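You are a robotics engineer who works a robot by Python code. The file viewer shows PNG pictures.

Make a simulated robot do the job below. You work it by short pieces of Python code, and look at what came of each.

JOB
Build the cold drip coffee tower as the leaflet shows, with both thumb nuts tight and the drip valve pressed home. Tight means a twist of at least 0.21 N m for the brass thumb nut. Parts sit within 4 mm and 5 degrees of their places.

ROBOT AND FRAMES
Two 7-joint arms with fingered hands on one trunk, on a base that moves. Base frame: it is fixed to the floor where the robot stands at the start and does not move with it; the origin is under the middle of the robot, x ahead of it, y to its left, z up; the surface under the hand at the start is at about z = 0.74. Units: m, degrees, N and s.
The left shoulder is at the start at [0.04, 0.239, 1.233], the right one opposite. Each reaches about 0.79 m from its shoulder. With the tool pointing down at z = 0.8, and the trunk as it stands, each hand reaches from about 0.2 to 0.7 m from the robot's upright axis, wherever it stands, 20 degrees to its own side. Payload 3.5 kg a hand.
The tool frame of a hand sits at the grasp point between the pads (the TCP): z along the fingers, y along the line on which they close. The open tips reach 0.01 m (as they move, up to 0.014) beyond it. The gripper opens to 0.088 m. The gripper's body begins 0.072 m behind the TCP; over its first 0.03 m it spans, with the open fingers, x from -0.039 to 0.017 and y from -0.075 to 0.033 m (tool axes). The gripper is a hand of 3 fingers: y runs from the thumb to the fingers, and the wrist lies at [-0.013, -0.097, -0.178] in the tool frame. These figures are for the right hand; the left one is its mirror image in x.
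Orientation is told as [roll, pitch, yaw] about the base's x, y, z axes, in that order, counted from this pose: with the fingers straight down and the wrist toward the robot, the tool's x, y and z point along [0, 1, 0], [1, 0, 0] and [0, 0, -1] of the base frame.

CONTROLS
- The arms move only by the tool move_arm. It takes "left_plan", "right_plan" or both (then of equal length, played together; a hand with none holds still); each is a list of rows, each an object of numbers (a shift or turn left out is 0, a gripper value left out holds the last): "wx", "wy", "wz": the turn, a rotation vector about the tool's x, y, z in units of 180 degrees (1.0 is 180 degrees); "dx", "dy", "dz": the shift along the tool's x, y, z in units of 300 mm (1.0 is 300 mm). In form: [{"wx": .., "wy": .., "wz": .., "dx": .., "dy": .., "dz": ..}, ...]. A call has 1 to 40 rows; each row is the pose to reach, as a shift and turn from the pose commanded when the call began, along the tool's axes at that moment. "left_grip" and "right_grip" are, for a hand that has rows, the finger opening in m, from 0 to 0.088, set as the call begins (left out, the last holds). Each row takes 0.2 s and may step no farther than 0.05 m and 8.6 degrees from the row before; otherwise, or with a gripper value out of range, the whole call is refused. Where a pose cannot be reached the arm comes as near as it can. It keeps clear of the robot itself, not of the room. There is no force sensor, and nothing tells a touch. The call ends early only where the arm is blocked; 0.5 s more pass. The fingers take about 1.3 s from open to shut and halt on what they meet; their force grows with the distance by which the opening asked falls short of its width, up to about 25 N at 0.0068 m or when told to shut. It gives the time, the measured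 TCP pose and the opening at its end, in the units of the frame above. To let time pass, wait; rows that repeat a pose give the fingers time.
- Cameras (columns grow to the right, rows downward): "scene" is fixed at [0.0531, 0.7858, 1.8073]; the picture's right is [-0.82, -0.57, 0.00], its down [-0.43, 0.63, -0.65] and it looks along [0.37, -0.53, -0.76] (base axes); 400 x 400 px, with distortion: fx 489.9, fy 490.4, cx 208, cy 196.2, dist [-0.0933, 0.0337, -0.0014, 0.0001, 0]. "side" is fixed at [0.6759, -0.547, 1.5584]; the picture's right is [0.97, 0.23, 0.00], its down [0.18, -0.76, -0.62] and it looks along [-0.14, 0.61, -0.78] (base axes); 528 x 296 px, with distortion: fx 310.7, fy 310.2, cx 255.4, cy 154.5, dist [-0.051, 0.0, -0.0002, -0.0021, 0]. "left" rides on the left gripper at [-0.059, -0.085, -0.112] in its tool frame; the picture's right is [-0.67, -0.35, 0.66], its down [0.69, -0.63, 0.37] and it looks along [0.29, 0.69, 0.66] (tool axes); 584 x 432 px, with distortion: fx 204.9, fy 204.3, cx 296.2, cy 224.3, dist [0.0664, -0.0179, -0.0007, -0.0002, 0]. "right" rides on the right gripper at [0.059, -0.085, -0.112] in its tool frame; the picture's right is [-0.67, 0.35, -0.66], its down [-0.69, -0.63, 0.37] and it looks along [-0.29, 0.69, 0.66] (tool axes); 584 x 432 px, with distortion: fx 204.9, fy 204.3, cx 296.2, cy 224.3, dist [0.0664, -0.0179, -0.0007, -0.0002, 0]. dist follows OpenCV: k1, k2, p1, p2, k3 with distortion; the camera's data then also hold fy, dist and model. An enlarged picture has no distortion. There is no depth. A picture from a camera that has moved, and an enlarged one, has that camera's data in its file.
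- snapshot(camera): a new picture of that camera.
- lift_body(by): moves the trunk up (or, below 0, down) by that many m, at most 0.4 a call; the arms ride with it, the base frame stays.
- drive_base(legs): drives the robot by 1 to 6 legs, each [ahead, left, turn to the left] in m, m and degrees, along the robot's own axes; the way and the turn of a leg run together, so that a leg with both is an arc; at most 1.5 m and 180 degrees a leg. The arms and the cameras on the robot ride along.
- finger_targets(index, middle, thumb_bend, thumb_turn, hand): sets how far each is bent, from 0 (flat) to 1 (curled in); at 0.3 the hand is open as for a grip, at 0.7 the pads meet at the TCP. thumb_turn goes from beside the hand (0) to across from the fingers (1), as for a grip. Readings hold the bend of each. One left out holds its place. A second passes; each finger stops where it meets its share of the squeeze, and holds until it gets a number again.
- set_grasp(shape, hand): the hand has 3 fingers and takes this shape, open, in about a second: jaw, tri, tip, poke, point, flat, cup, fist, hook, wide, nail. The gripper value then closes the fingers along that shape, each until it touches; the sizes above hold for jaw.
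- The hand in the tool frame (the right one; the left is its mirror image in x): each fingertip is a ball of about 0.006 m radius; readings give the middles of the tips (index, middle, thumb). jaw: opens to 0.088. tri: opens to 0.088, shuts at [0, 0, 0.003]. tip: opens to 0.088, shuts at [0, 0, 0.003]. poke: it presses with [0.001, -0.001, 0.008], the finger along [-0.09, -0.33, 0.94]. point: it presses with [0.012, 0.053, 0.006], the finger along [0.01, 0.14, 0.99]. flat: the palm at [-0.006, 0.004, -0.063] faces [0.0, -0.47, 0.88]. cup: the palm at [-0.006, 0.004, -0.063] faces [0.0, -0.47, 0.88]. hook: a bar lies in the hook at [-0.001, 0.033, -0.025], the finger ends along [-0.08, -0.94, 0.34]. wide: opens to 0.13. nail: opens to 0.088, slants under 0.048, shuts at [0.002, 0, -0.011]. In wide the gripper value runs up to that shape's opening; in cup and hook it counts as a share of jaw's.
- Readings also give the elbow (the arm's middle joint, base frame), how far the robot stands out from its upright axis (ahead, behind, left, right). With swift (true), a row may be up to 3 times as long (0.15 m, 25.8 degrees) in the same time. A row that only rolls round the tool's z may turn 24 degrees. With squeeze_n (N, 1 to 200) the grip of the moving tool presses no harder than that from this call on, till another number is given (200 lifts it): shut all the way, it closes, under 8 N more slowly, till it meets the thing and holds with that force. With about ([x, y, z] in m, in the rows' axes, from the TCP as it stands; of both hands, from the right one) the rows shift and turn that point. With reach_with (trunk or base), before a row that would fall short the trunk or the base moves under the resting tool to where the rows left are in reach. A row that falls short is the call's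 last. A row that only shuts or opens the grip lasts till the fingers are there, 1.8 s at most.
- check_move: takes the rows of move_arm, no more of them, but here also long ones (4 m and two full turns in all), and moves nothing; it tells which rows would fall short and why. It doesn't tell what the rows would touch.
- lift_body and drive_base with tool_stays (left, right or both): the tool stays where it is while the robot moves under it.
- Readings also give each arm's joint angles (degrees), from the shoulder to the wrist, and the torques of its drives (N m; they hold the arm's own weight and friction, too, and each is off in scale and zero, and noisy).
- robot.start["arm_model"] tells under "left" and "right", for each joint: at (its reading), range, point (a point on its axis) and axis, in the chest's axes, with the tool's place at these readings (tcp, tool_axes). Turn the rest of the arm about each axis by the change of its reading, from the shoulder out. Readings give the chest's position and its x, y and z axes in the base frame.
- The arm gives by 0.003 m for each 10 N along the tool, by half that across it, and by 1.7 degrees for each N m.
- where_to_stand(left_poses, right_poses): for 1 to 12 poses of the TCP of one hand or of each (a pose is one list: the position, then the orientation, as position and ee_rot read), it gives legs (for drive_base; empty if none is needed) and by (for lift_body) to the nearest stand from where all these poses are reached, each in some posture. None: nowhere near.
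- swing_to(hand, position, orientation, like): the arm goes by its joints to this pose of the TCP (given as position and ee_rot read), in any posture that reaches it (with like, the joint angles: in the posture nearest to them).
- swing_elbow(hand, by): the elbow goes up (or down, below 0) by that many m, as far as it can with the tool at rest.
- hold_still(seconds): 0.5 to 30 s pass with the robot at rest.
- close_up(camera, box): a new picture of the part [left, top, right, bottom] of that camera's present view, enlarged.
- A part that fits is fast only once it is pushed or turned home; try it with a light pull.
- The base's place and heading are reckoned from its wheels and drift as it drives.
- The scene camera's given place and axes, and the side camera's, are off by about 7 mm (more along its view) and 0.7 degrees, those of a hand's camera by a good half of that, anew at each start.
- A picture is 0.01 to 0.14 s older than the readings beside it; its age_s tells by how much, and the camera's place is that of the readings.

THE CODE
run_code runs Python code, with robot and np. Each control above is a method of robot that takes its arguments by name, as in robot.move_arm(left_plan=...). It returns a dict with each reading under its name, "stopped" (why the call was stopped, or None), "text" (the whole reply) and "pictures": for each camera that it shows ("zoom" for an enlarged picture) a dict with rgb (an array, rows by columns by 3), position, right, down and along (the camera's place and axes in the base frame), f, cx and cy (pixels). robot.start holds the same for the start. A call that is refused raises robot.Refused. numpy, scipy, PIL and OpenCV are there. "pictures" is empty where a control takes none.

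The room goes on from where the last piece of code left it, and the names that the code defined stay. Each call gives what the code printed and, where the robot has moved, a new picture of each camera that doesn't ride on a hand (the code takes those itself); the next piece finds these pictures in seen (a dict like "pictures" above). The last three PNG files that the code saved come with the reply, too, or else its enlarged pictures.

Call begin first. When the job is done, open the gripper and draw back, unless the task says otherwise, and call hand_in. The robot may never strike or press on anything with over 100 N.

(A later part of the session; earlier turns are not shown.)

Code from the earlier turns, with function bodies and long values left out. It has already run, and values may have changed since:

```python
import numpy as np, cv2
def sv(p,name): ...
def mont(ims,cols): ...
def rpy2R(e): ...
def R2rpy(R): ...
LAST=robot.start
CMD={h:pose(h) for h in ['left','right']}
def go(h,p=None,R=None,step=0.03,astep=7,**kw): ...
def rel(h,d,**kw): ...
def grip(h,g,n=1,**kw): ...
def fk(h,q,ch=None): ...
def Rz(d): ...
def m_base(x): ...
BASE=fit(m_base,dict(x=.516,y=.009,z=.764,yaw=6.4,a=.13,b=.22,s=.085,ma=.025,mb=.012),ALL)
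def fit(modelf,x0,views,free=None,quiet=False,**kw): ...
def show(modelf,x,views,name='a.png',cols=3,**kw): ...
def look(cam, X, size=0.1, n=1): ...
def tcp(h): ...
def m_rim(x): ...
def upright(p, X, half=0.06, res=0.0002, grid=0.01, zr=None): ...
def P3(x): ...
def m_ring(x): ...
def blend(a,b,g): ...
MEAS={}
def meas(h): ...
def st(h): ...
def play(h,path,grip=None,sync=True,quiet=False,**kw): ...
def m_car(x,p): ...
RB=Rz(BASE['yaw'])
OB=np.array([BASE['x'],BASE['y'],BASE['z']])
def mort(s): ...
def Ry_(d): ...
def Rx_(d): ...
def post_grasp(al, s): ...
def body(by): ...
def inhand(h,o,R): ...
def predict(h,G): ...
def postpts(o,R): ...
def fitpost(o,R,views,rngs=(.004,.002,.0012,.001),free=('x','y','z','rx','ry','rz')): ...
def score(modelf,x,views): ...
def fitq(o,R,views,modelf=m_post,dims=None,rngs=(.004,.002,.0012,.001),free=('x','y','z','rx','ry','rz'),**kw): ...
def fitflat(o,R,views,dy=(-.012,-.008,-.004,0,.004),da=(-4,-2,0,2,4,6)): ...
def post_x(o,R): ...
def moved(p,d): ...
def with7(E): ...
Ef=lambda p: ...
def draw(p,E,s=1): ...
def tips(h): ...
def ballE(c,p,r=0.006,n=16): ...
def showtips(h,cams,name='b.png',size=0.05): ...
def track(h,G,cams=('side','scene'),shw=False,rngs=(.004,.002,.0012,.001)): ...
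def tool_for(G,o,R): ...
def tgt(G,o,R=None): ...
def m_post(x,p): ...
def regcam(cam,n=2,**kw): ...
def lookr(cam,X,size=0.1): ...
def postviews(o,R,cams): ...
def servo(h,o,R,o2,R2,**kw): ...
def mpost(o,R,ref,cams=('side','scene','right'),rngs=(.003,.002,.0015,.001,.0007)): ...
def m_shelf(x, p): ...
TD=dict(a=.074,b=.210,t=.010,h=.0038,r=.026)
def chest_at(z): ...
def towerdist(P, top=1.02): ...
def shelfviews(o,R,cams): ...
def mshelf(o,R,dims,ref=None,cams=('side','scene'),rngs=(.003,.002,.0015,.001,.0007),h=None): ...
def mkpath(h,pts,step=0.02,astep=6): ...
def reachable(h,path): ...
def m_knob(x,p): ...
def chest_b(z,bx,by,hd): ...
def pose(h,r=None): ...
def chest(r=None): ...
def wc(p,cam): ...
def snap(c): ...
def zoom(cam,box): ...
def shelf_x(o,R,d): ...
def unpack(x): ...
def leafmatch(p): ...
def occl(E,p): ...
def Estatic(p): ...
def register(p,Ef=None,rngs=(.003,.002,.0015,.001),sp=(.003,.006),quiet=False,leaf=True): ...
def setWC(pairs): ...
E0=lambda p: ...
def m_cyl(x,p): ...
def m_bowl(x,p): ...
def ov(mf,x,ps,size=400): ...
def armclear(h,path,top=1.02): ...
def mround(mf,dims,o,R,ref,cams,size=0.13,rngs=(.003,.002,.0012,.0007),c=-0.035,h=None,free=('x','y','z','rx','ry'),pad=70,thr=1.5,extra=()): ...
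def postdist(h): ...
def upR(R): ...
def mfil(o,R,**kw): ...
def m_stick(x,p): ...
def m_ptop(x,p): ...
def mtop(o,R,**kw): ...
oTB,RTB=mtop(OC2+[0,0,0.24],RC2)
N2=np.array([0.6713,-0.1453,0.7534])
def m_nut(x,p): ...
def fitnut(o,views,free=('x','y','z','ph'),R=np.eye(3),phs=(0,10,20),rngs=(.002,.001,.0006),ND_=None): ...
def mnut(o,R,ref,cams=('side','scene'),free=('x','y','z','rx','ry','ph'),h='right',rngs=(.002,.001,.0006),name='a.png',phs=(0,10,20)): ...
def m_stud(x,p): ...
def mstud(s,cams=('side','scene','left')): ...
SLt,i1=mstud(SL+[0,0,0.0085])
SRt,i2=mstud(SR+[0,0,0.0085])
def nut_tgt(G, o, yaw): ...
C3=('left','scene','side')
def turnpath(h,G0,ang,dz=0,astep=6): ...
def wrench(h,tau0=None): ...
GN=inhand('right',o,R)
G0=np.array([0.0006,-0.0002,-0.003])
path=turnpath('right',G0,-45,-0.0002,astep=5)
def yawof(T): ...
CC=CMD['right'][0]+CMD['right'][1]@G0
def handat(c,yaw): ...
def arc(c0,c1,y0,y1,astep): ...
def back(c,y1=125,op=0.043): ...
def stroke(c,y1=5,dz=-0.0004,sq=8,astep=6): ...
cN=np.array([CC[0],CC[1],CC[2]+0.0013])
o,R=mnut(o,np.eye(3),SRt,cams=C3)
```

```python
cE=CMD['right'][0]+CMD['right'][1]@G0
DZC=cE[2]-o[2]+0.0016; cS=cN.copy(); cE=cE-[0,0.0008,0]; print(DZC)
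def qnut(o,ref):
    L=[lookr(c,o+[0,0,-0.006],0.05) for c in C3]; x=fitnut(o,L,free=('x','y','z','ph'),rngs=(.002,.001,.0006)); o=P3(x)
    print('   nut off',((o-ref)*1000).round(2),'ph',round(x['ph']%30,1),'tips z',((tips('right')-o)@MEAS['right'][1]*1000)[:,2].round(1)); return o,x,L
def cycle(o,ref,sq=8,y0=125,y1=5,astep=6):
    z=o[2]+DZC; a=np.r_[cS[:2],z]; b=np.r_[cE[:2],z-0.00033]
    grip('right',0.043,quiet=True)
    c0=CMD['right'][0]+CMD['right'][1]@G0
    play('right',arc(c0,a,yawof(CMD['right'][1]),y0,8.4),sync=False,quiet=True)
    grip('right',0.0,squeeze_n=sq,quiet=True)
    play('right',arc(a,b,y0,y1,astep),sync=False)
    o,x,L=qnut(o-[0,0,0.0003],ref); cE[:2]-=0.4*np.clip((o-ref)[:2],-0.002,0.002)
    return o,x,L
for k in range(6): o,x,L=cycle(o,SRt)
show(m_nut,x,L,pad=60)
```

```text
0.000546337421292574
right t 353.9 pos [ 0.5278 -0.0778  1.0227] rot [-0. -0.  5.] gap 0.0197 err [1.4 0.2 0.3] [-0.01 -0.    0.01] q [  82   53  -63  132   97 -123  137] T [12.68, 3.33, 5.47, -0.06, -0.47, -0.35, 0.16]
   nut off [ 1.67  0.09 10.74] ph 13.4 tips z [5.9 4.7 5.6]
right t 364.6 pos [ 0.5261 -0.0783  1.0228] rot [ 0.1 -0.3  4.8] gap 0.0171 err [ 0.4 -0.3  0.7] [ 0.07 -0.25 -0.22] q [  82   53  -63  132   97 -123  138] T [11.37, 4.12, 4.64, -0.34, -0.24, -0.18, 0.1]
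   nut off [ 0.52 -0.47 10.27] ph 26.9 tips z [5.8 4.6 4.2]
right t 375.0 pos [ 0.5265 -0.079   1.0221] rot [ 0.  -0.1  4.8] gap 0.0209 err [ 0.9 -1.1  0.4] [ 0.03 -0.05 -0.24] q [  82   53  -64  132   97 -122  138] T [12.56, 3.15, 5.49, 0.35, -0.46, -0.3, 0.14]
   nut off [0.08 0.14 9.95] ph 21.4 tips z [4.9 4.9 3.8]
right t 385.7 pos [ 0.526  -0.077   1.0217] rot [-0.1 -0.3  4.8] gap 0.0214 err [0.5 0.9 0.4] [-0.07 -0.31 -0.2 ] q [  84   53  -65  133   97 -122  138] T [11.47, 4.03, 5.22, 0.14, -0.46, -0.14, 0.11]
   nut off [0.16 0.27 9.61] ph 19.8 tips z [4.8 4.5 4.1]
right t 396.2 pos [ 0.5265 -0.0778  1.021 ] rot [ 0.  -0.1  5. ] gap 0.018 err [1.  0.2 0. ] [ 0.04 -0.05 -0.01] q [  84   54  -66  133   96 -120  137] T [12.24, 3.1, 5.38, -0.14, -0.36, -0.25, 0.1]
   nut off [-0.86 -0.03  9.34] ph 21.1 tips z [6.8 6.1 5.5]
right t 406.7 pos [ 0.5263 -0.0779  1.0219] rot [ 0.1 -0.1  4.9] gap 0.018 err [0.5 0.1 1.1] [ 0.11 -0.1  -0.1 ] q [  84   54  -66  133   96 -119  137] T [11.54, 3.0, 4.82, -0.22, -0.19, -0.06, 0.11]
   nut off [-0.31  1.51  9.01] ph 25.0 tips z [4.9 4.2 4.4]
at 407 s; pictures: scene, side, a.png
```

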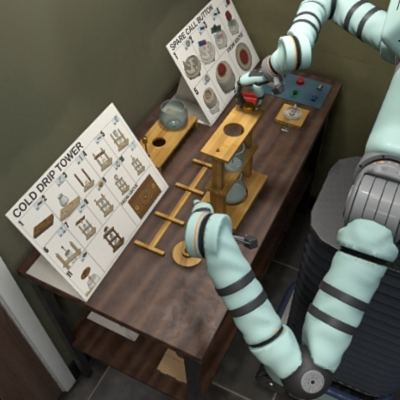

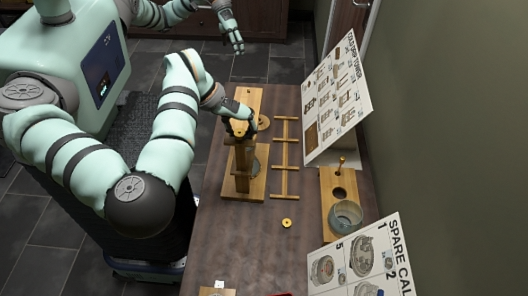

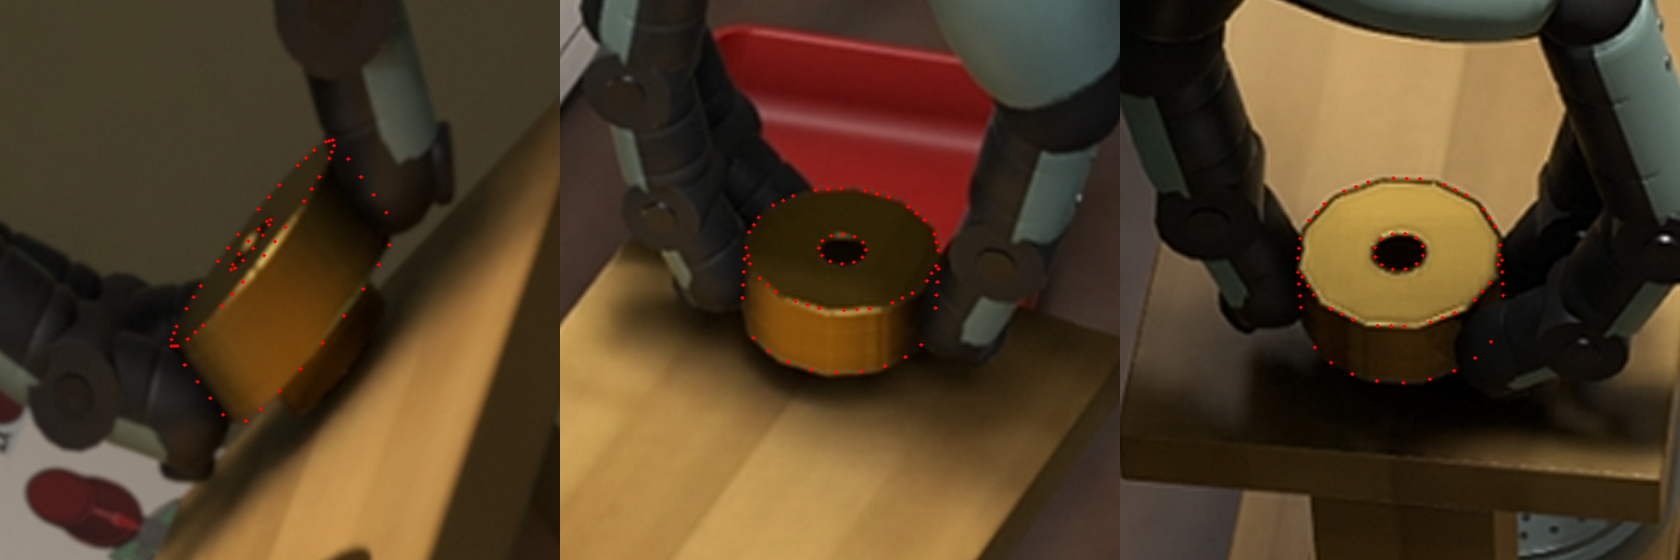

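```python
def basecheck():
    L=[look(c,[OB+RB@[sx*.065,sy*.11,0] for sx in (1,-1) for sy in (1,-1)],0.03) for c in ('side','scene')]
    mf=lambda x,p: occl(m_base(x),p)
    x=fit(mf,BASE,L,free=['x','y','yaw'],rngs=(.004,.002,.001),quiet=True); print('base shift mm',round((x['x']-BASE['x'])*1000,2),round((x['y']-BASE['y'])*1000,2),'deg',round(x['yaw']-BASE['yaw'],2)); return x
basecheck()
DZC-=0.0005
for k in range(8):
    z0=o[2]; o,x,L=cycle(o,SRt)
    if z0-o[2]<0.00016: break
show(m_nut,x,L,pad=60); basecheck()
```

```text
base shift mm -0.07 0.15 deg -0.02
right t 417.2 pos [ 0.5263 -0.078   1.0202] rot [0.2 0.  5. ] gap 0.0208 err [0.4 0.6 0.3] [ 0.15  0.03 -0.02] q [  85   54  -67  133   96 -118  137] T [11.54, 3.04, 4.32, -0.57, -0.29, -0.19, 0.13]
   nut off [1.02 0.49 8.66] ph 28.8 tips z [5.7 5.8 5. ]
right t 428.0 pos [ 0.5258 -0.0805  1.0192] rot [ 0.  -0.2  4.8] gap 0.0183 err [ 0.3 -1.7 -0.4] [ 0.05 -0.22 -0.21] q [  86   55  -68  133   96 -118  137] T [12.91, 4.1, 5.77, 0.12, -0.34, -0.27, 0.16]
   nut off [-0.25 -0.22  8.34] ph 29.1 tips z [6.8 7.  6.2]
right t 438.6 pos [ 0.5264 -0.0789  1.0198] rot [ 0.1 -0.2  5. ] gap 0.0219 err [ 0.8 -0.2  0.5] [ 0.12 -0.15 -0.01] q [  86   55  -68  133   95 -117  137] T [12.25, 3.07, 5.01, -0.5, -0.43, -0.24, 0.15]
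   nut off [0.03 0.3  8.03] ph 29.5 tips z [6.2 5.9 4.7]
right t 449.3 pos [ 0.5265 -0.0785  1.0199] rot [-0. -0.  5.] gap 0.0216 err [0.9 0.3 1. ] [-0.   -0.05 -0.01] q [  86   55  -69  133   95 -117  137] T [11.81, 2.64, 4.52, -0.11, -0.15, 0.0, 0.09]
   nut off [-0.31 -0.13  7.61] ph 2.9 tips z [5.  4.7 3.9]
right t 459.9 pos [ 0.5267 -0.0792  1.0193] rot [ 0.  -0.1  5. ] gap 0.0192 err [ 1.  -0.4  0.7] [ 0.05 -0.1  -0.02] q [  87   55  -70  133   94 -115  136] T [11.8, 2.7, 4.69, -0.47, -0.26, -0.16, 0.23]
   nut off [ 0.02 -0.26  7.18] ph 11.7 tips z [6.2 4.7 3.7]
right t 471.0 pos [ 0.5269 -0.0808  1.02  ] rot [ 0.5 -0.1  4.8] gap 0.0095 err [ 1.2 -2.1  1.9] [ 0.53 -0.08 -0.19] q [  88   56  -71  133   94 -114  137] T [10.5, 1.33, 5.02, 0.77, -0.11, 1.02, 0.24]
   nut off [ 1.7  -1.51  7.75] ph 10.2 tips z [4.2 4.2 1.9]
base shift mm -0.08 0.18 deg -0.03
at 471 s; pictures: scene, side, a.png
```

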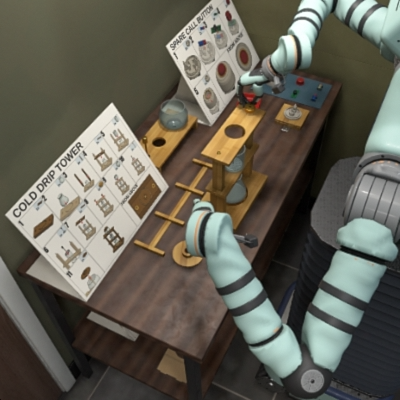

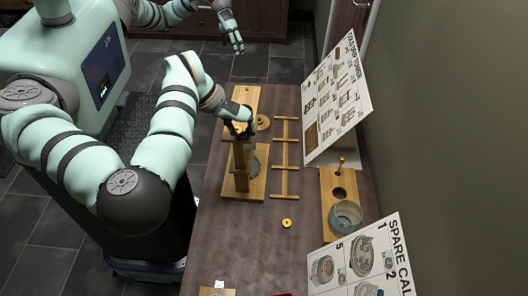

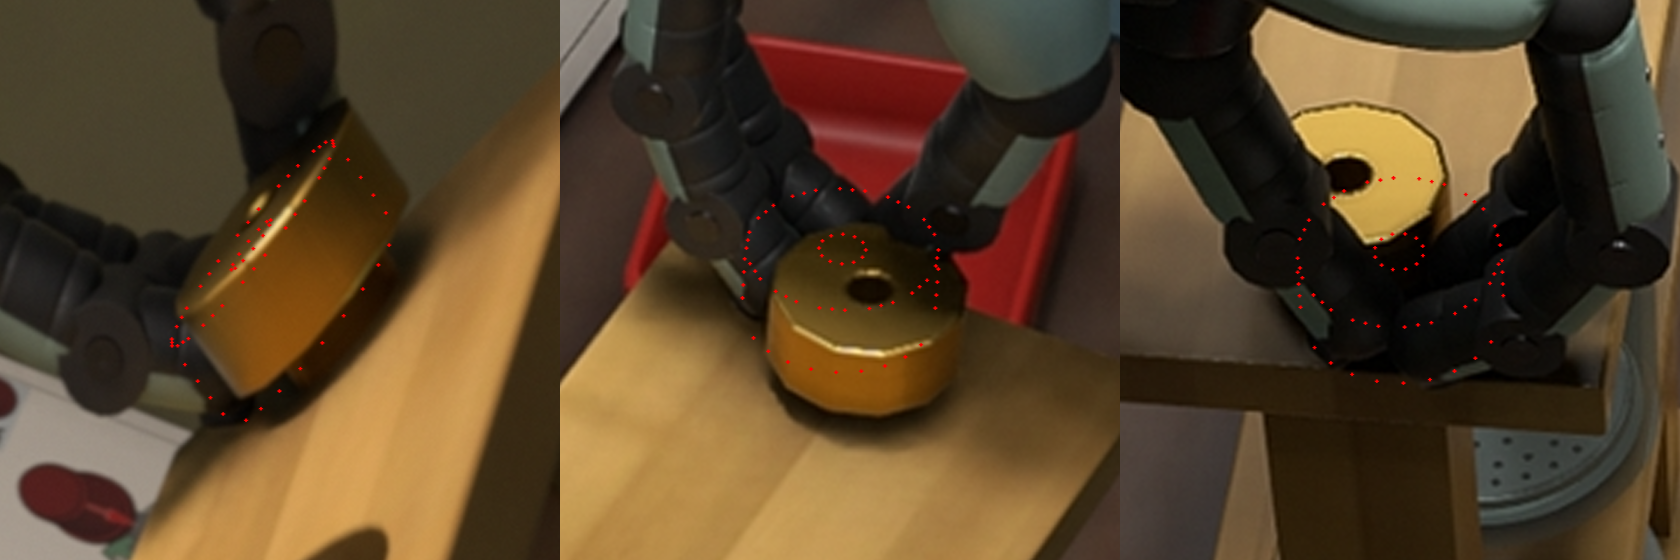

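```python
r=grip('right',0.05)
print(meas('right') if callable(meas) else MEAS)
import inspect
```

```text
right t 472.3 pos [ 0.5269 -0.0797  1.0182] rot [0.2 0.2 4.9] gap 0.0501 err [ 1.2 -1.   0.1] [ 0.17  0.19 -0.06] q [  88   55  -71  133   94 -114  137] T [11.31, 3.11, 5.24, -0.29, -0.38, -0.19, 0.08]
(array([ 0.5269, -0.0797,  1.0182]), array([[-0.0861,  0.9963, -0.0033],
       [ 0.9963,  0.0861,  0.003 ],
       [ 0.0032, -0.003 , -1.    ]]))
at 472 s; pictures: scene, side
```

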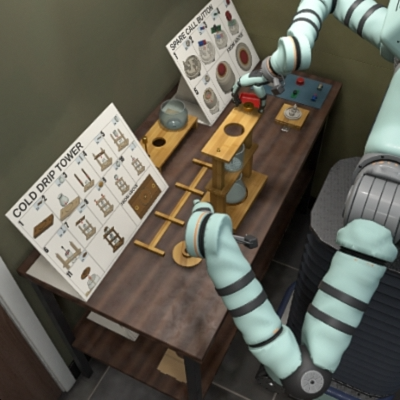

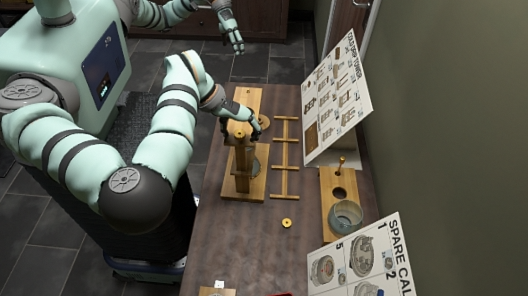

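```python
rel('right',[0,0,0.05])
o,R=mshelf(oTB,RTB,TD,oTB,cams=('side','scene','left'))
oTB1,RTB1=o,R
basecheck()
oN,RN=mnut(SRt+(oTB1-oTB)+[0,0,0.007],np.eye(3),SRt,cams=C3,name='b.png',rngs=(.004,.002,.001,.0006))
```

```text
right t 473.2 pos [ 0.5256 -0.0786  1.0692] rot [0.1 0.1 5. ] gap 0.0494 err [-0.1  0.1  1.1] [ 0.07  0.13 -0.01] q [  95   58  -67  132  105 -116  135] T [11.16, 3.4, 5.35, -1.26, -0.29, -0.14, 0.08]
shelf off mm [-1.   0.6  0. ] deg [ 0.19 -0.01  0.35] score 0.46
base shift mm -0.08 0.18 deg -0.03
nut off [0.2 0.2 7.2] bottom [ 0.2  0.4 -8.3] axis [ 0.006 -0.01   1.   ] ph 11.3 score 0.73
  tips [[5.3, 29.6, -44.6], [-9.9, 30.5, -43.7], [-2.1, -32.9, -45.9]]
at 473 s; pictures: scene, side, a.png, b.png
```

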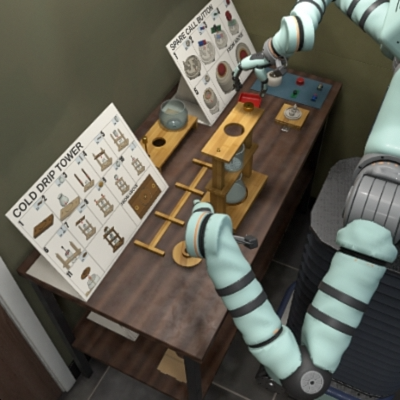

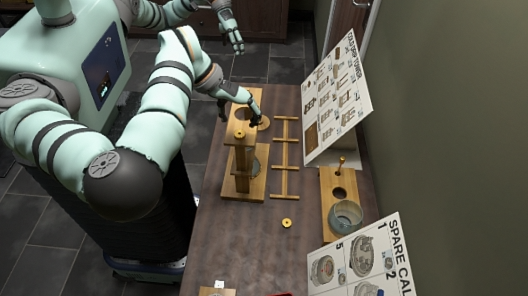

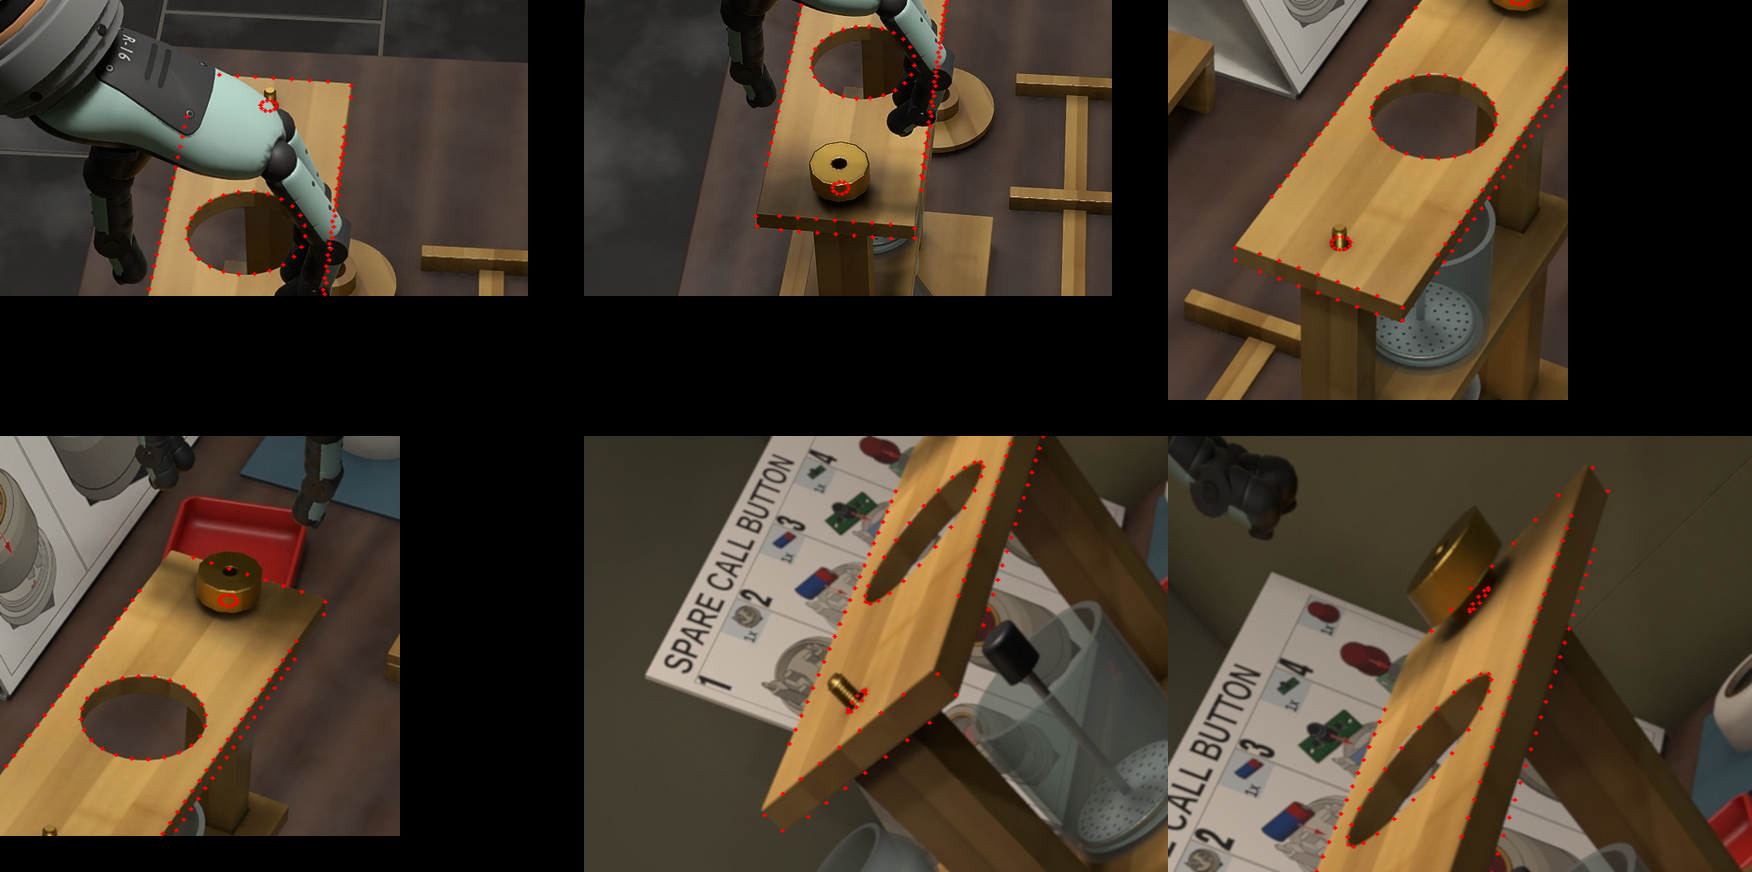

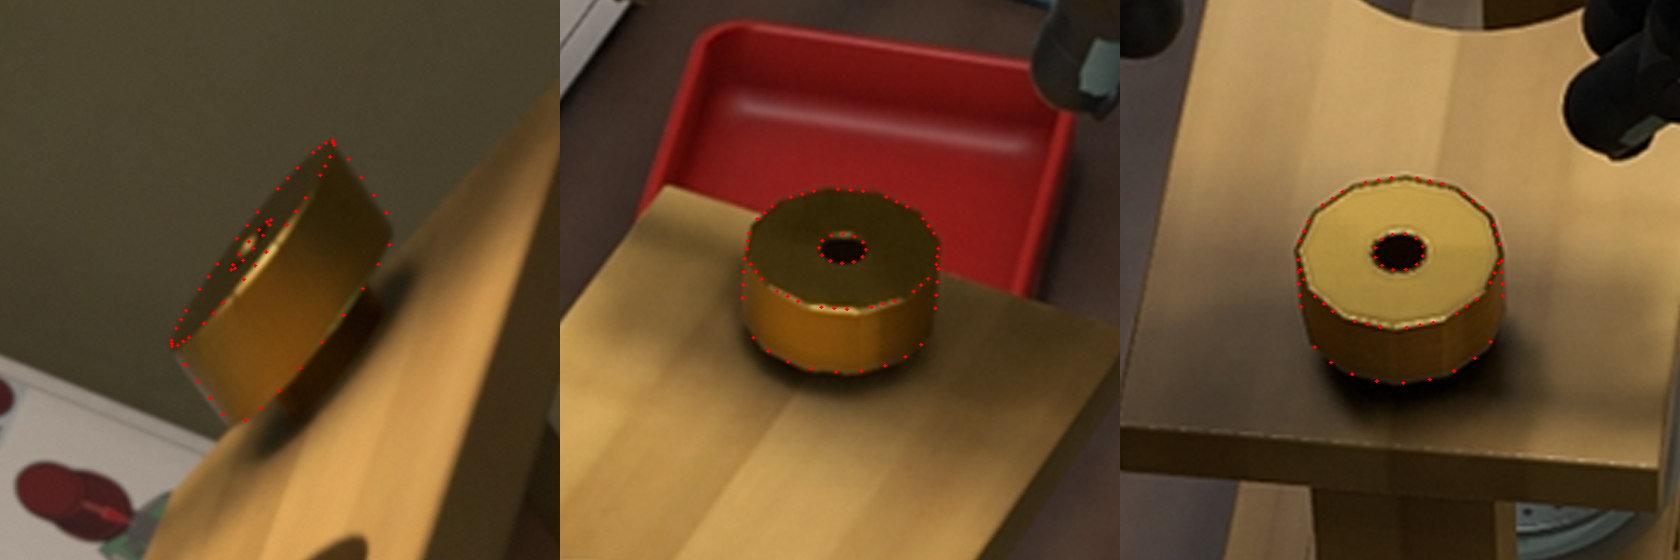

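```python
print(LAST['chest position'],LAST['right_shape'],LAST['right_elbow'])
T=rpy2R([0,0,51])
pg=N2+[0,0,-0.002]
path=mkpath('right',[([0.58,-0.19,1.07],T),([0.66,-0.17,0.95],T),(pg+[0,0,0.04],T)])
print(reachable('right',path+mkpath('right',[])+[(pg,T)]))
armclear('right',path+[(pg,T)],1.03)
```

```text
[0.1002, -0.0401, 1.1733] tri [0.4667, -0.3855, 1.2437]
True
model: least arm-axis distance to tower 0.134, worst ik 0.0000, elbow y -0.51..-0.40 [ 44.  41. -48.  75.  77. -50.   0.]
at 473 s; pictures: scene, side
```

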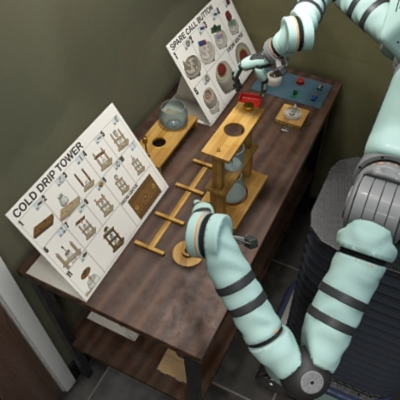

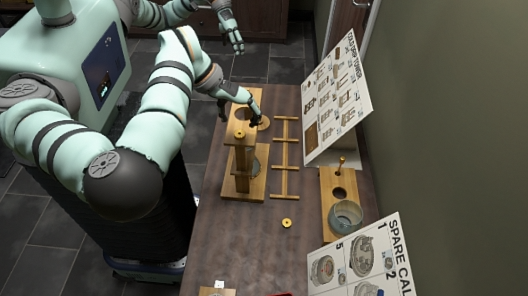

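```python
play('right',path,grip=0.045)
oN,RN=mnut(N2,np.eye(3),N2,cams=('side',),free=('x','y','ph'),name='b.png')
```

```text
right t 479.3 pos [ 0.6722 -0.1448  0.791 ] rot [-0.1 -0.  50.9] gap 0.0452 err [ 1.1  0.4 -0.8] [-0.02 -0.08 -0.13] q [ 45  45 -47  82  78 -54   6] T [12.9, 5.34, 5.08, 2.67, 0.07, 0.31, 0.14]
nut off [-0.   0.2  0. ] bottom [ -0.    0.2 -15.5] axis [0. 0. 1.] ph 12.5 score 0.43
  tips [[6.5, 29.8, -33.7], [-8.4, 29.0, -33.7], [-0.5, -28.2, -35.1]]
at 479 s; pictures: scene, side, b.png
```

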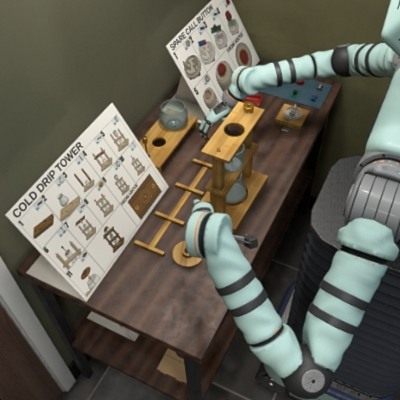

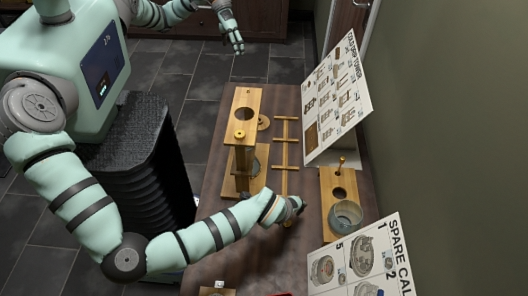

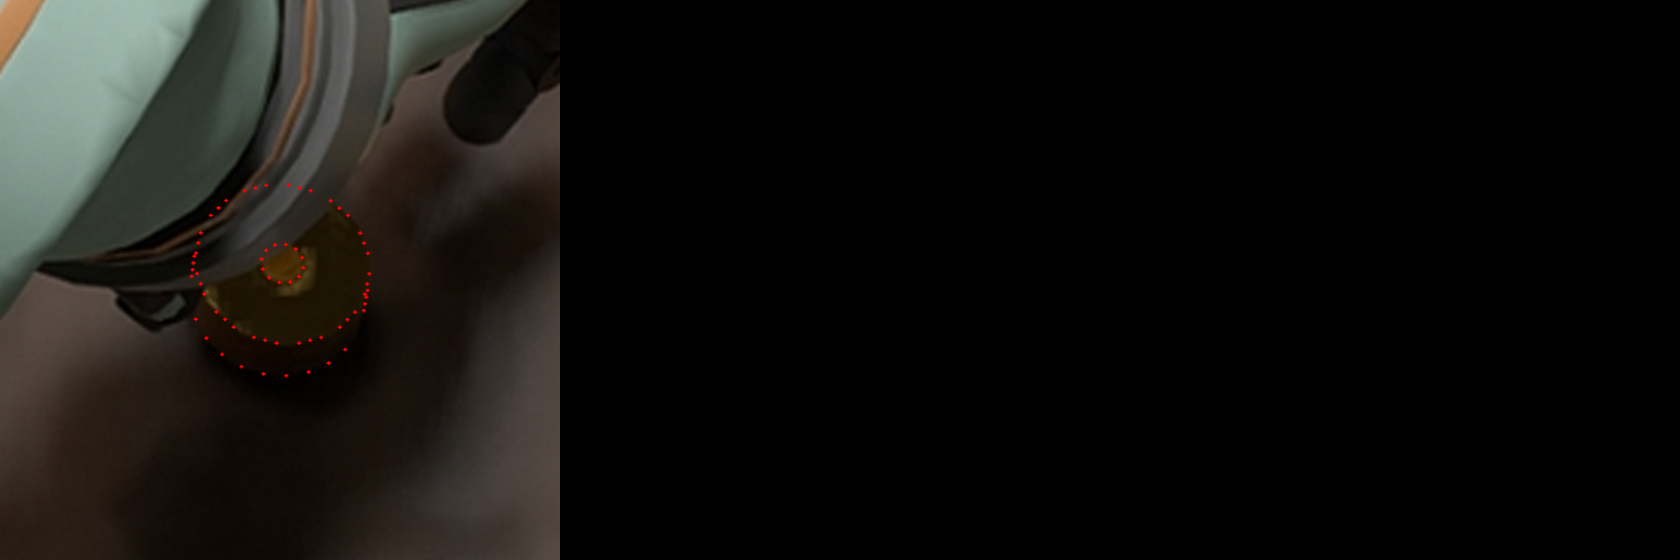

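```python
go('right',pg+[0,0,0.012],T,step=0.015)
go('right',pg,T,step=0.005)
print(((tips('right')-N2)@MEAS['right'][1]*1000).round(1))
grip('right',0.0,squeeze_n=8)
print(((tips('right')-N2)@MEAS['right'][1]*1000).round(1))
rel('right',[0,0,0.03],step=0.008)
p=look('right',CMD['right'][0],0.08); sv(p['rgb'],'a.png')
```

```text
right t 480.1 pos [ 0.6725 -0.1456  0.7632] rot [-0.1 -0.2 50.9] gap 0.0452 err [ 1.4 -0.4 -0.5] [ 0.05 -0.19 -0.11] q [ 44  42 -48  77  77 -51   2] T [12.12, 5.09, 4.77, 2.67, -0.03, 0.31, 0.02]
right t 481.2 pos [ 0.6698 -0.1472  0.7525] rot [-0.2 -0.  51.4] gap 0.0452 err [-1.4 -2.   0.7] [-0.07 -0.16  0.38] q [ 44  41 -48  75  77 -49   0] T [12.88, 4.95, 4.75, 2.63, 0.06, 0.34, 0.11]
[[  7.2  26.5   4.8]
 [ -7.7  25.7   4.8]
 [  0.2 -31.5   3.4]]
right t 482.7 pos [ 0.6698 -0.1472  0.7527] rot [-0.1 -0.  51.3] gap 0.02 err [-0.3 -0.4  0.4] [-0.01 -0.   -0.03] q [ 44  41 -48  75  77 -49   0] T [12.35, 5.76, 4.87, 2.58, 0.09, 0.34, 0.13]
[[  7.1  13.2   3.9]
 [ -7.8  11.6   4.9]
 [ -0.1 -20.3   3.5]]
right t 484.0 pos [ 0.6711 -0.145   0.7836] rot [-0.2 -0.1 51.3] gap 0.0195 err [1.1 1.8 1.3] [ 0.04 -0.06 -0.03] q [ 45  44 -48  81  78 -53   5] T [13.21, 6.16, 5.08, 2.94, 0.15, 0.32, 0.11]
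at 484 s; pictures: scene, side, a.png
```

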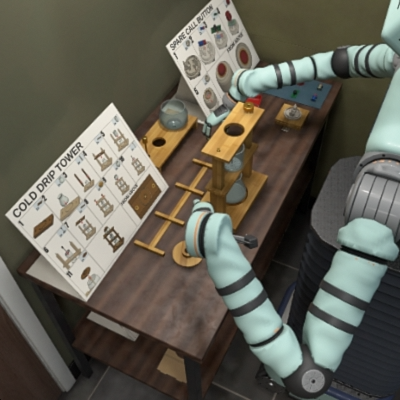

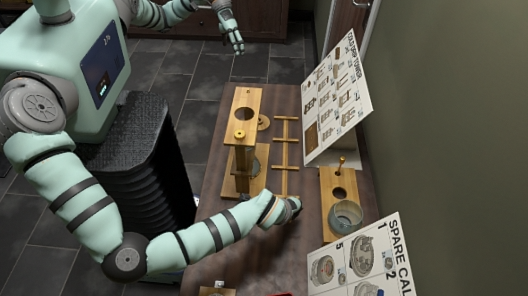

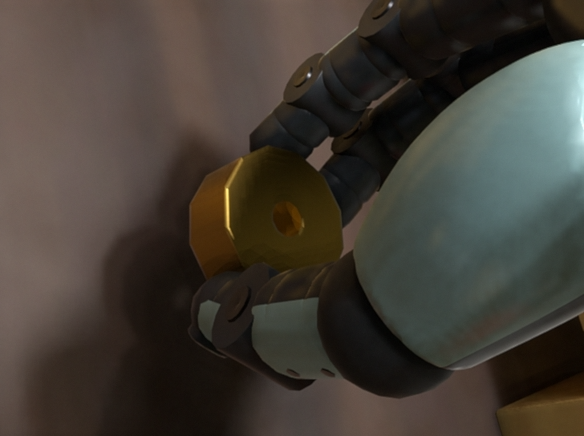

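```python
T35=rpy2R([0,0,35])
path=mkpath('right',[([0.66,-0.17,0.95],T),([0.62,-0.16,1.08],T),([SLt[0],SLt[1],1.075],T35),([SLt[0],SLt[1],1.045],T35)],step=0.025)
ok=reachable('right',path); armclear('right',path,1.03)
if ok:
    play('right',path)
    oN,RN=mnut(MEAS['right'][0]+[0,0,0.002],np.eye(3),SLt,cams=C3,name='b.png',rngs=(.003,.002,.001,.0006))
    s,ims=mstud(SLt); print(((s-SLt)*1000).round(2)); sv(mont(ims,3),'c.png')
```

```text
model: least arm-axis distance to tower 0.136, worst ik 0.0000, elbow y -0.47..-0.25 [  93.   30.  -68.  111.   88. -100.  105.]
right t 490.5 pos [0.5085 0.0911 1.0463] rot [ 0.1  0.2 34.9] gap 0.0197 err [ 2.2 -1.2  1.3] [-0.04  0.18 -0.11] q [  94   31  -67  111   89 -100  105] T [13.63, 3.57, 5.95, 0.12, -0.35, -0.03, 0.15]
nut off [ 0.9  0.2 33.4] bottom [ 0.6  0.  17.9] axis [0.015 0.012 1.   ] ph 26.4 score 0.58
  tips [[3.9, 15.7, 5.0], [-9.0, 13.5, 5.7], [-1.8, -18.6, 3.5]]
{'x': 0.5065, 'y': 0.0918, 'z': 1.015}
  n,res [(19, 0.07), (16, 0.76), (20, 0.05)]
[ 0.13 -0.45  0.53]
at 491 s; pictures: scene, side, b.png, c.png
```

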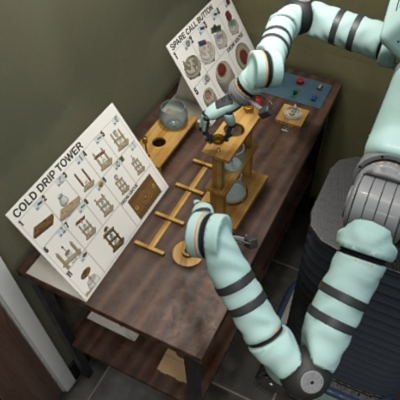

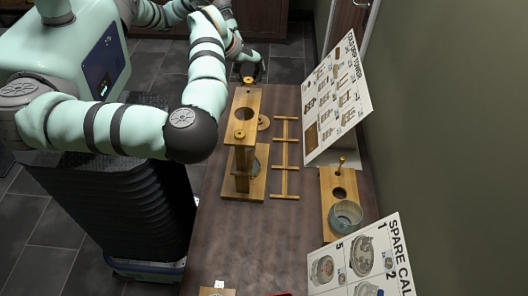

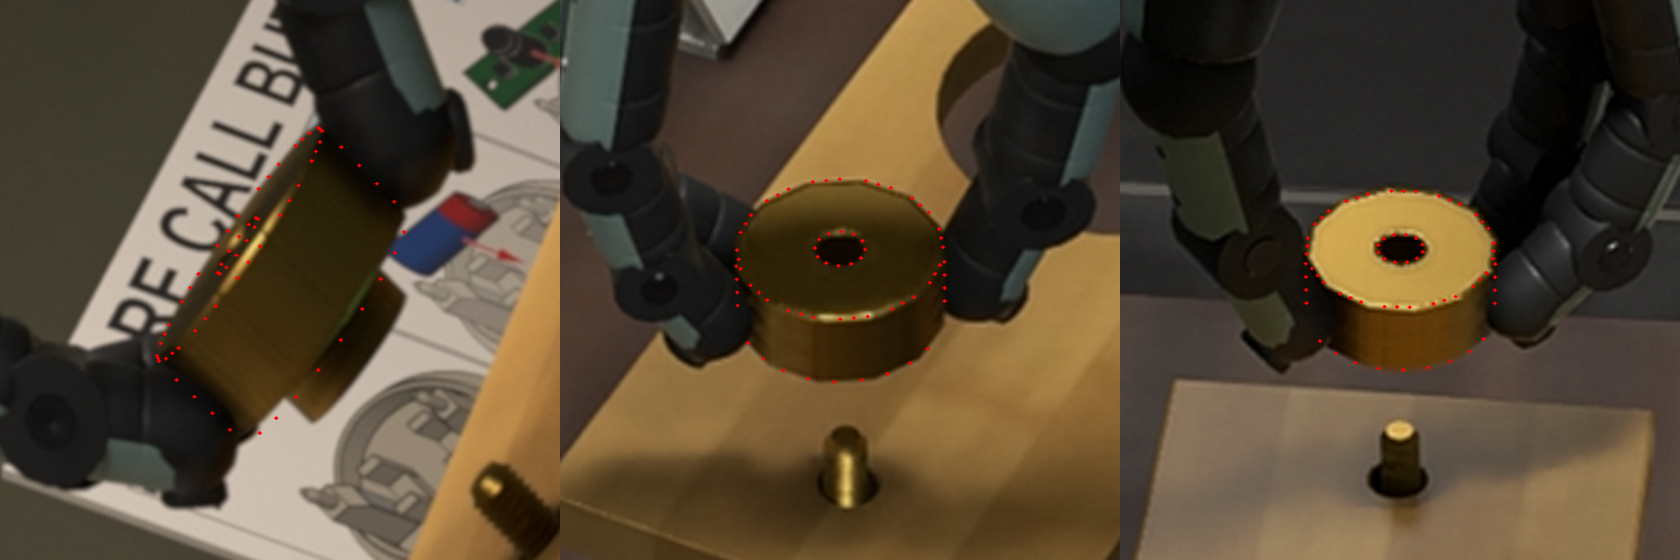

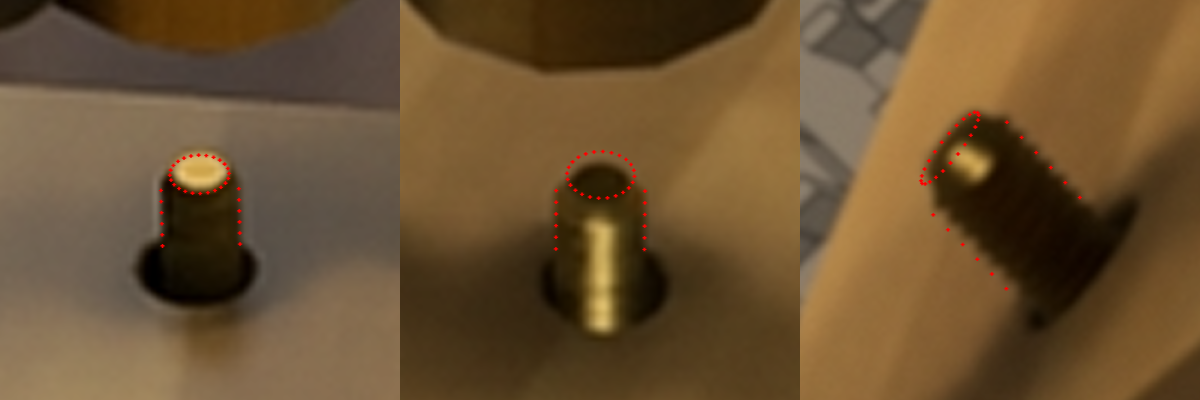

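```python
SL=SLt+[0.0001,-0.0002,0]
Ru=upR(RN)
servo('right',oN,RN,SL+[0,0,0.0155+0.006],Ru,step=0.006)
oN,RN=mnut(SL+[0,0,0.0215],Ru,SL,cams=C3,name='b.png')
Ru=upR(RN)
servo('right',oN,RN,SL+[0,0,0.0155+0.002],Ru,step=0.003)
oN,RN=mnut(SL+[0,0,0.0175],Ru,SL,cams=C3,name='b.png')
```

```text
right t 491.4 pos [0.5062 0.0907 1.0343] rot [ 0.  -0.8 34.9] gap 0.0197 err [-1.2 -0.2  0.2] [-0.19  0.1   0.01] q [  93   31  -68  113   86 -100  106] T [13.93, 3.36, 5.88, -0.02, -0.34, 0.03, 0.07]
nut off [-1.6 -0.  22.3] bottom [-1.8  0.3  6.8] axis [ 0.012 -0.019  1.   ] ph 15.0 score 0.65
  tips [[4.0, 15.7, 5.8], [-8.9, 13.5, 6.5], [-1.7, -18.6, 4.3]]
right t 492.1 pos [0.5082 0.0915 1.03  ] rot [-1.  -0.6 34.9] gap 0.0197 err [-0.8  0.5  0.7] [-0.02  0.4  -0.  ] q [  93   30  -69  112   86 -100  106] T [14.1, 3.2, 6.36, 0.05, -0.35, -0.13, 0.15]
nut off [ 0.2  0.2 17.1] bottom [0.2 0.3 1.6] axis [ 0.006 -0.     1.   ] ph 15.2 score 0.62
  tips [[4.3, 16.2, 5.0], [-8.6, 14.0, 5.7], [-0.0, -18.1, 3.6]]
at 492 s; pictures: scene, side, b.png
```

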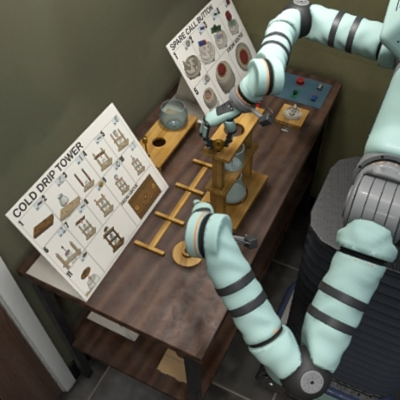

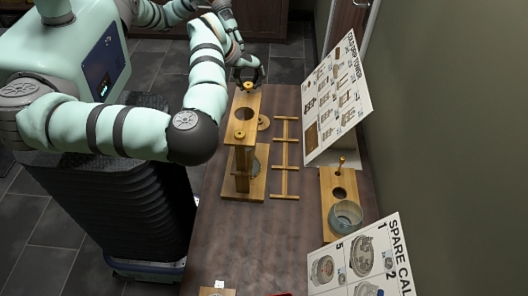

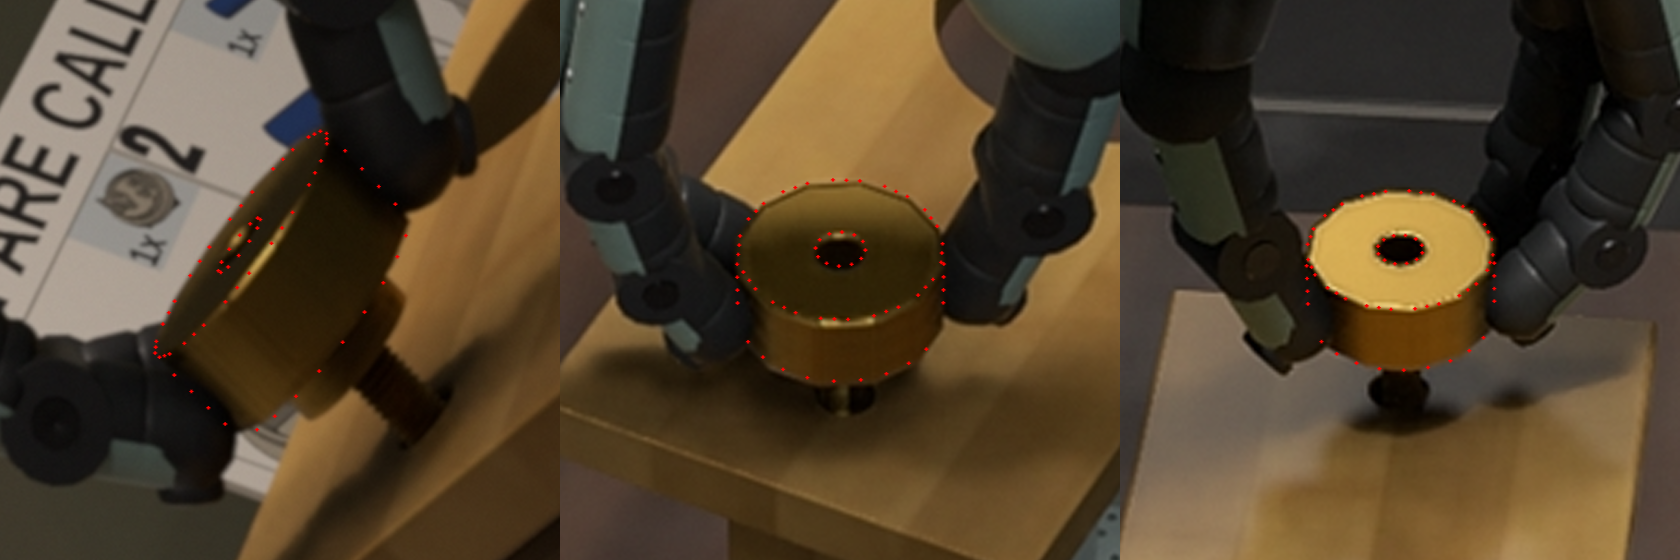

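```python
for k in range(4):
    d=-0.5*np.clip((oN-SL)[:2],-0.001,0.001)
    z0=oN[2]
    go('right',CMD['right'][0]+[d[0],d[1],-0.002],sync=False)
    oN,RN=mnut(oN-[0,0,0.0015],RN,SL,cams=C3,name='b.png')
    if z0-oN[2]<0.0008 and k>0: break
```

```text
right t 492.7 pos [0.5082 0.0914 1.0272] rot [-0.9 -0.7 34.9] gap 0.0197 err [-0.7  0.5 -0.2] [ 0.03  0.34 -0.01] q [  93   30  -69  112   85 -100  106] T [14.04, 2.81, 5.79, -0.08, -0.43, -0.05, 0.11]
nut off [ 0.3  0.3 14.2] bottom [ 0.2  0.3 -1.3] axis [ 0.005 -0.001  1.   ] ph 14.7 score 0.64
  tips [[4.2, 16.0, 4.9], [-8.7, 13.8, 5.6], [-0.1, -18.3, 3.5]]
right t 493.3 pos [0.5079 0.0908 1.025 ] rot [-1.  -0.7 34.9] gap 0.0197 err [-0.8  0.1 -0.3] [ 0.02  0.25 -0.02] q [  92   30  -70  112   85 -100  106] T [13.17, 3.61, 5.95, 0.25, -0.4, -0.01, 0.11]
nut off [ 0.3 -0.7 12.2] bottom [ 0.2 -0.6 -3.3] axis [ 0.005 -0.004  1.   ] ph 10.0 score 0.6
  tips [[4.7, 16.1, 5.0], [-8.2, 13.9, 5.7], [0.4, -18.2, 3.6]]
right t 494.4 pos [0.5091 0.0908 1.024 ] rot [-1.  -0.7 34.9] gap 0.0198 err [ 0.5 -0.3  0.7] [ 0.    0.32 -0.04] q [  92   30  -70  112   85 -100  106] T [13.33, 2.7, 5.53, -0.07, -0.32, -0.02, 0.09]
nut off [ 0.2  0.1 11.2] bottom [ 0.1  0.1 -4.3] axis [ 0.007 -0.003  1.   ] ph 15.8 score 0.62
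  tips [[3.3, 16.6, 5.0], [-9.6, 14.4, 5.7], [-2.3, -17.9, 3.7]]
right t 495.0 pos [0.5073 0.0916 1.0225] rot [-0.9 -0.6 34.9] gap 0.0194 err [-1.2  0.5  1.2] [ 0.02  0.37 -0.06] q [  92   30  -70  112   84 -100  106] T [11.32, 2.89, 4.35, -0.25, -0.03, 0.1, 0.05]
nut off [ 0.2  0.6 11.2] bottom [-0.   0.7 -4.3] axis [ 0.013 -0.005  1.   ] ph 18.3 score 0.61
  tips [[5.6, 15.1, 6.7], [-8.3, 13.1, 7.2], [-1.0, -19.2, 5.2]]
at 495 s; pictures: scene, side, b.png
```

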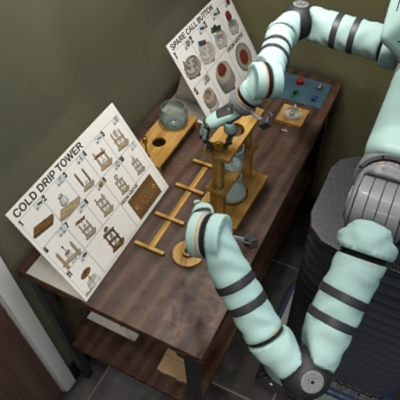

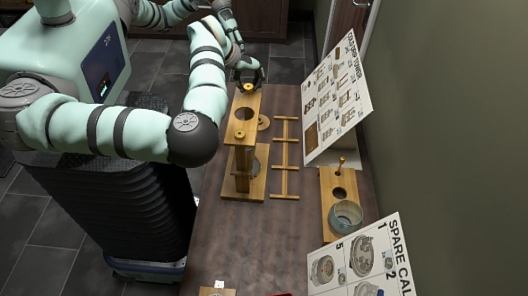

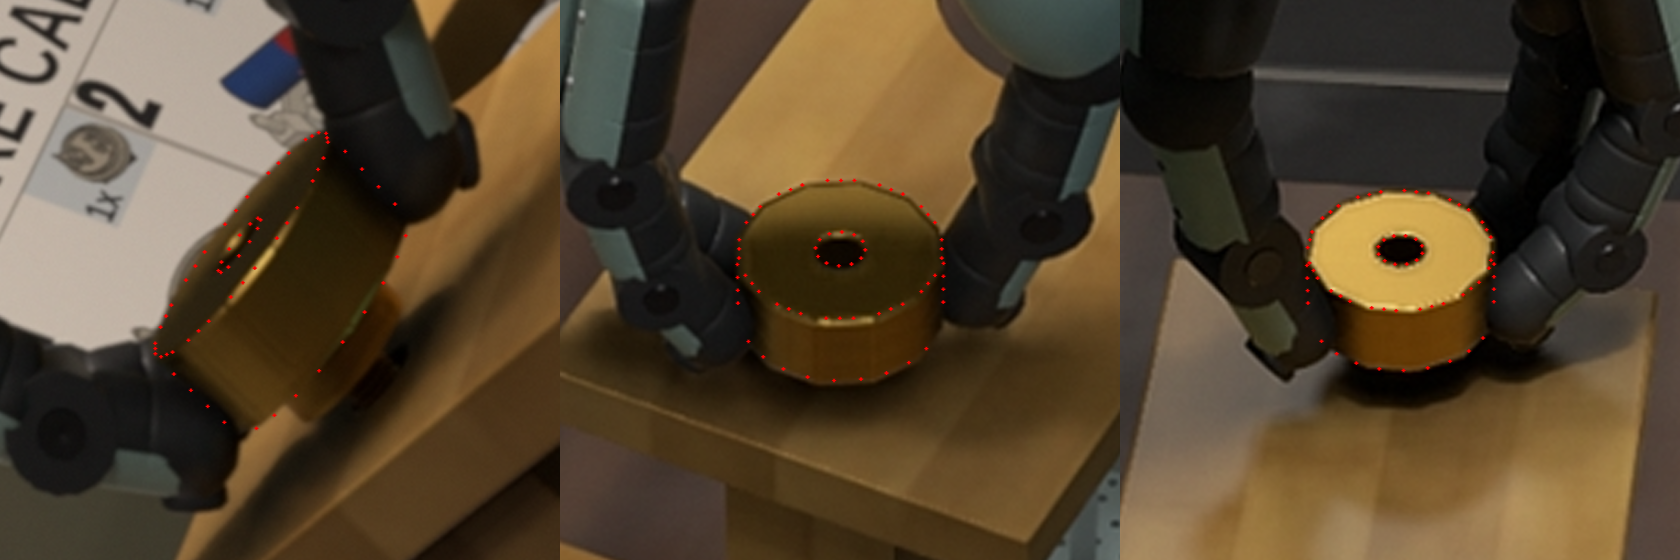

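```python
cSR,cER=cS.copy(),cE.copy()
c=CMD['right'][0]+CMD['right'][1]@G0
print('cmd centre rel stud',((c-SL)*1000).round(1), 'R',R2rpy(CMD['right'][1]).round(1))
pth=turnpath('right',G0,-30,0.0,6)
if reachable('right',pth):
    play('right',pth,sync=False)
    oN,x,L=qnut(oN,SL); show(m_nut,x,L,pad=60,name='b.png')
print(reachable('right',arc(c,c,5,125,8)))
armclear('right',arc(c,c,5,125,8),1.03)
```

```text
cmd centre rel stud [ 1.5 -0.6  9.9] R [-1.2 -0.9 34.9]
right t 496.4 pos [0.5072 0.0915 1.0228] rot [-1.1 -0.7  5. ] gap 0.0199 err [-1.   0.7  1.4] [0.08 0.2  0.11] q [ 104   23  -79  106  100 -116  146] T [11.69, 3.78, 4.29, -0.65, -0.07, 0.04, 0.17]
   nut off [ 0.07  1.16 11.15] ph 21.6 tips z [6.5 7.2 5.1]
True
model: least arm-axis distance to tower 0.125, worst ik 0.0000, elbow y -0.29..-0.22 [ 81.  24. -52.  83. 130. -96. -17.]
at 496 s; pictures: scene, side, b.png
```

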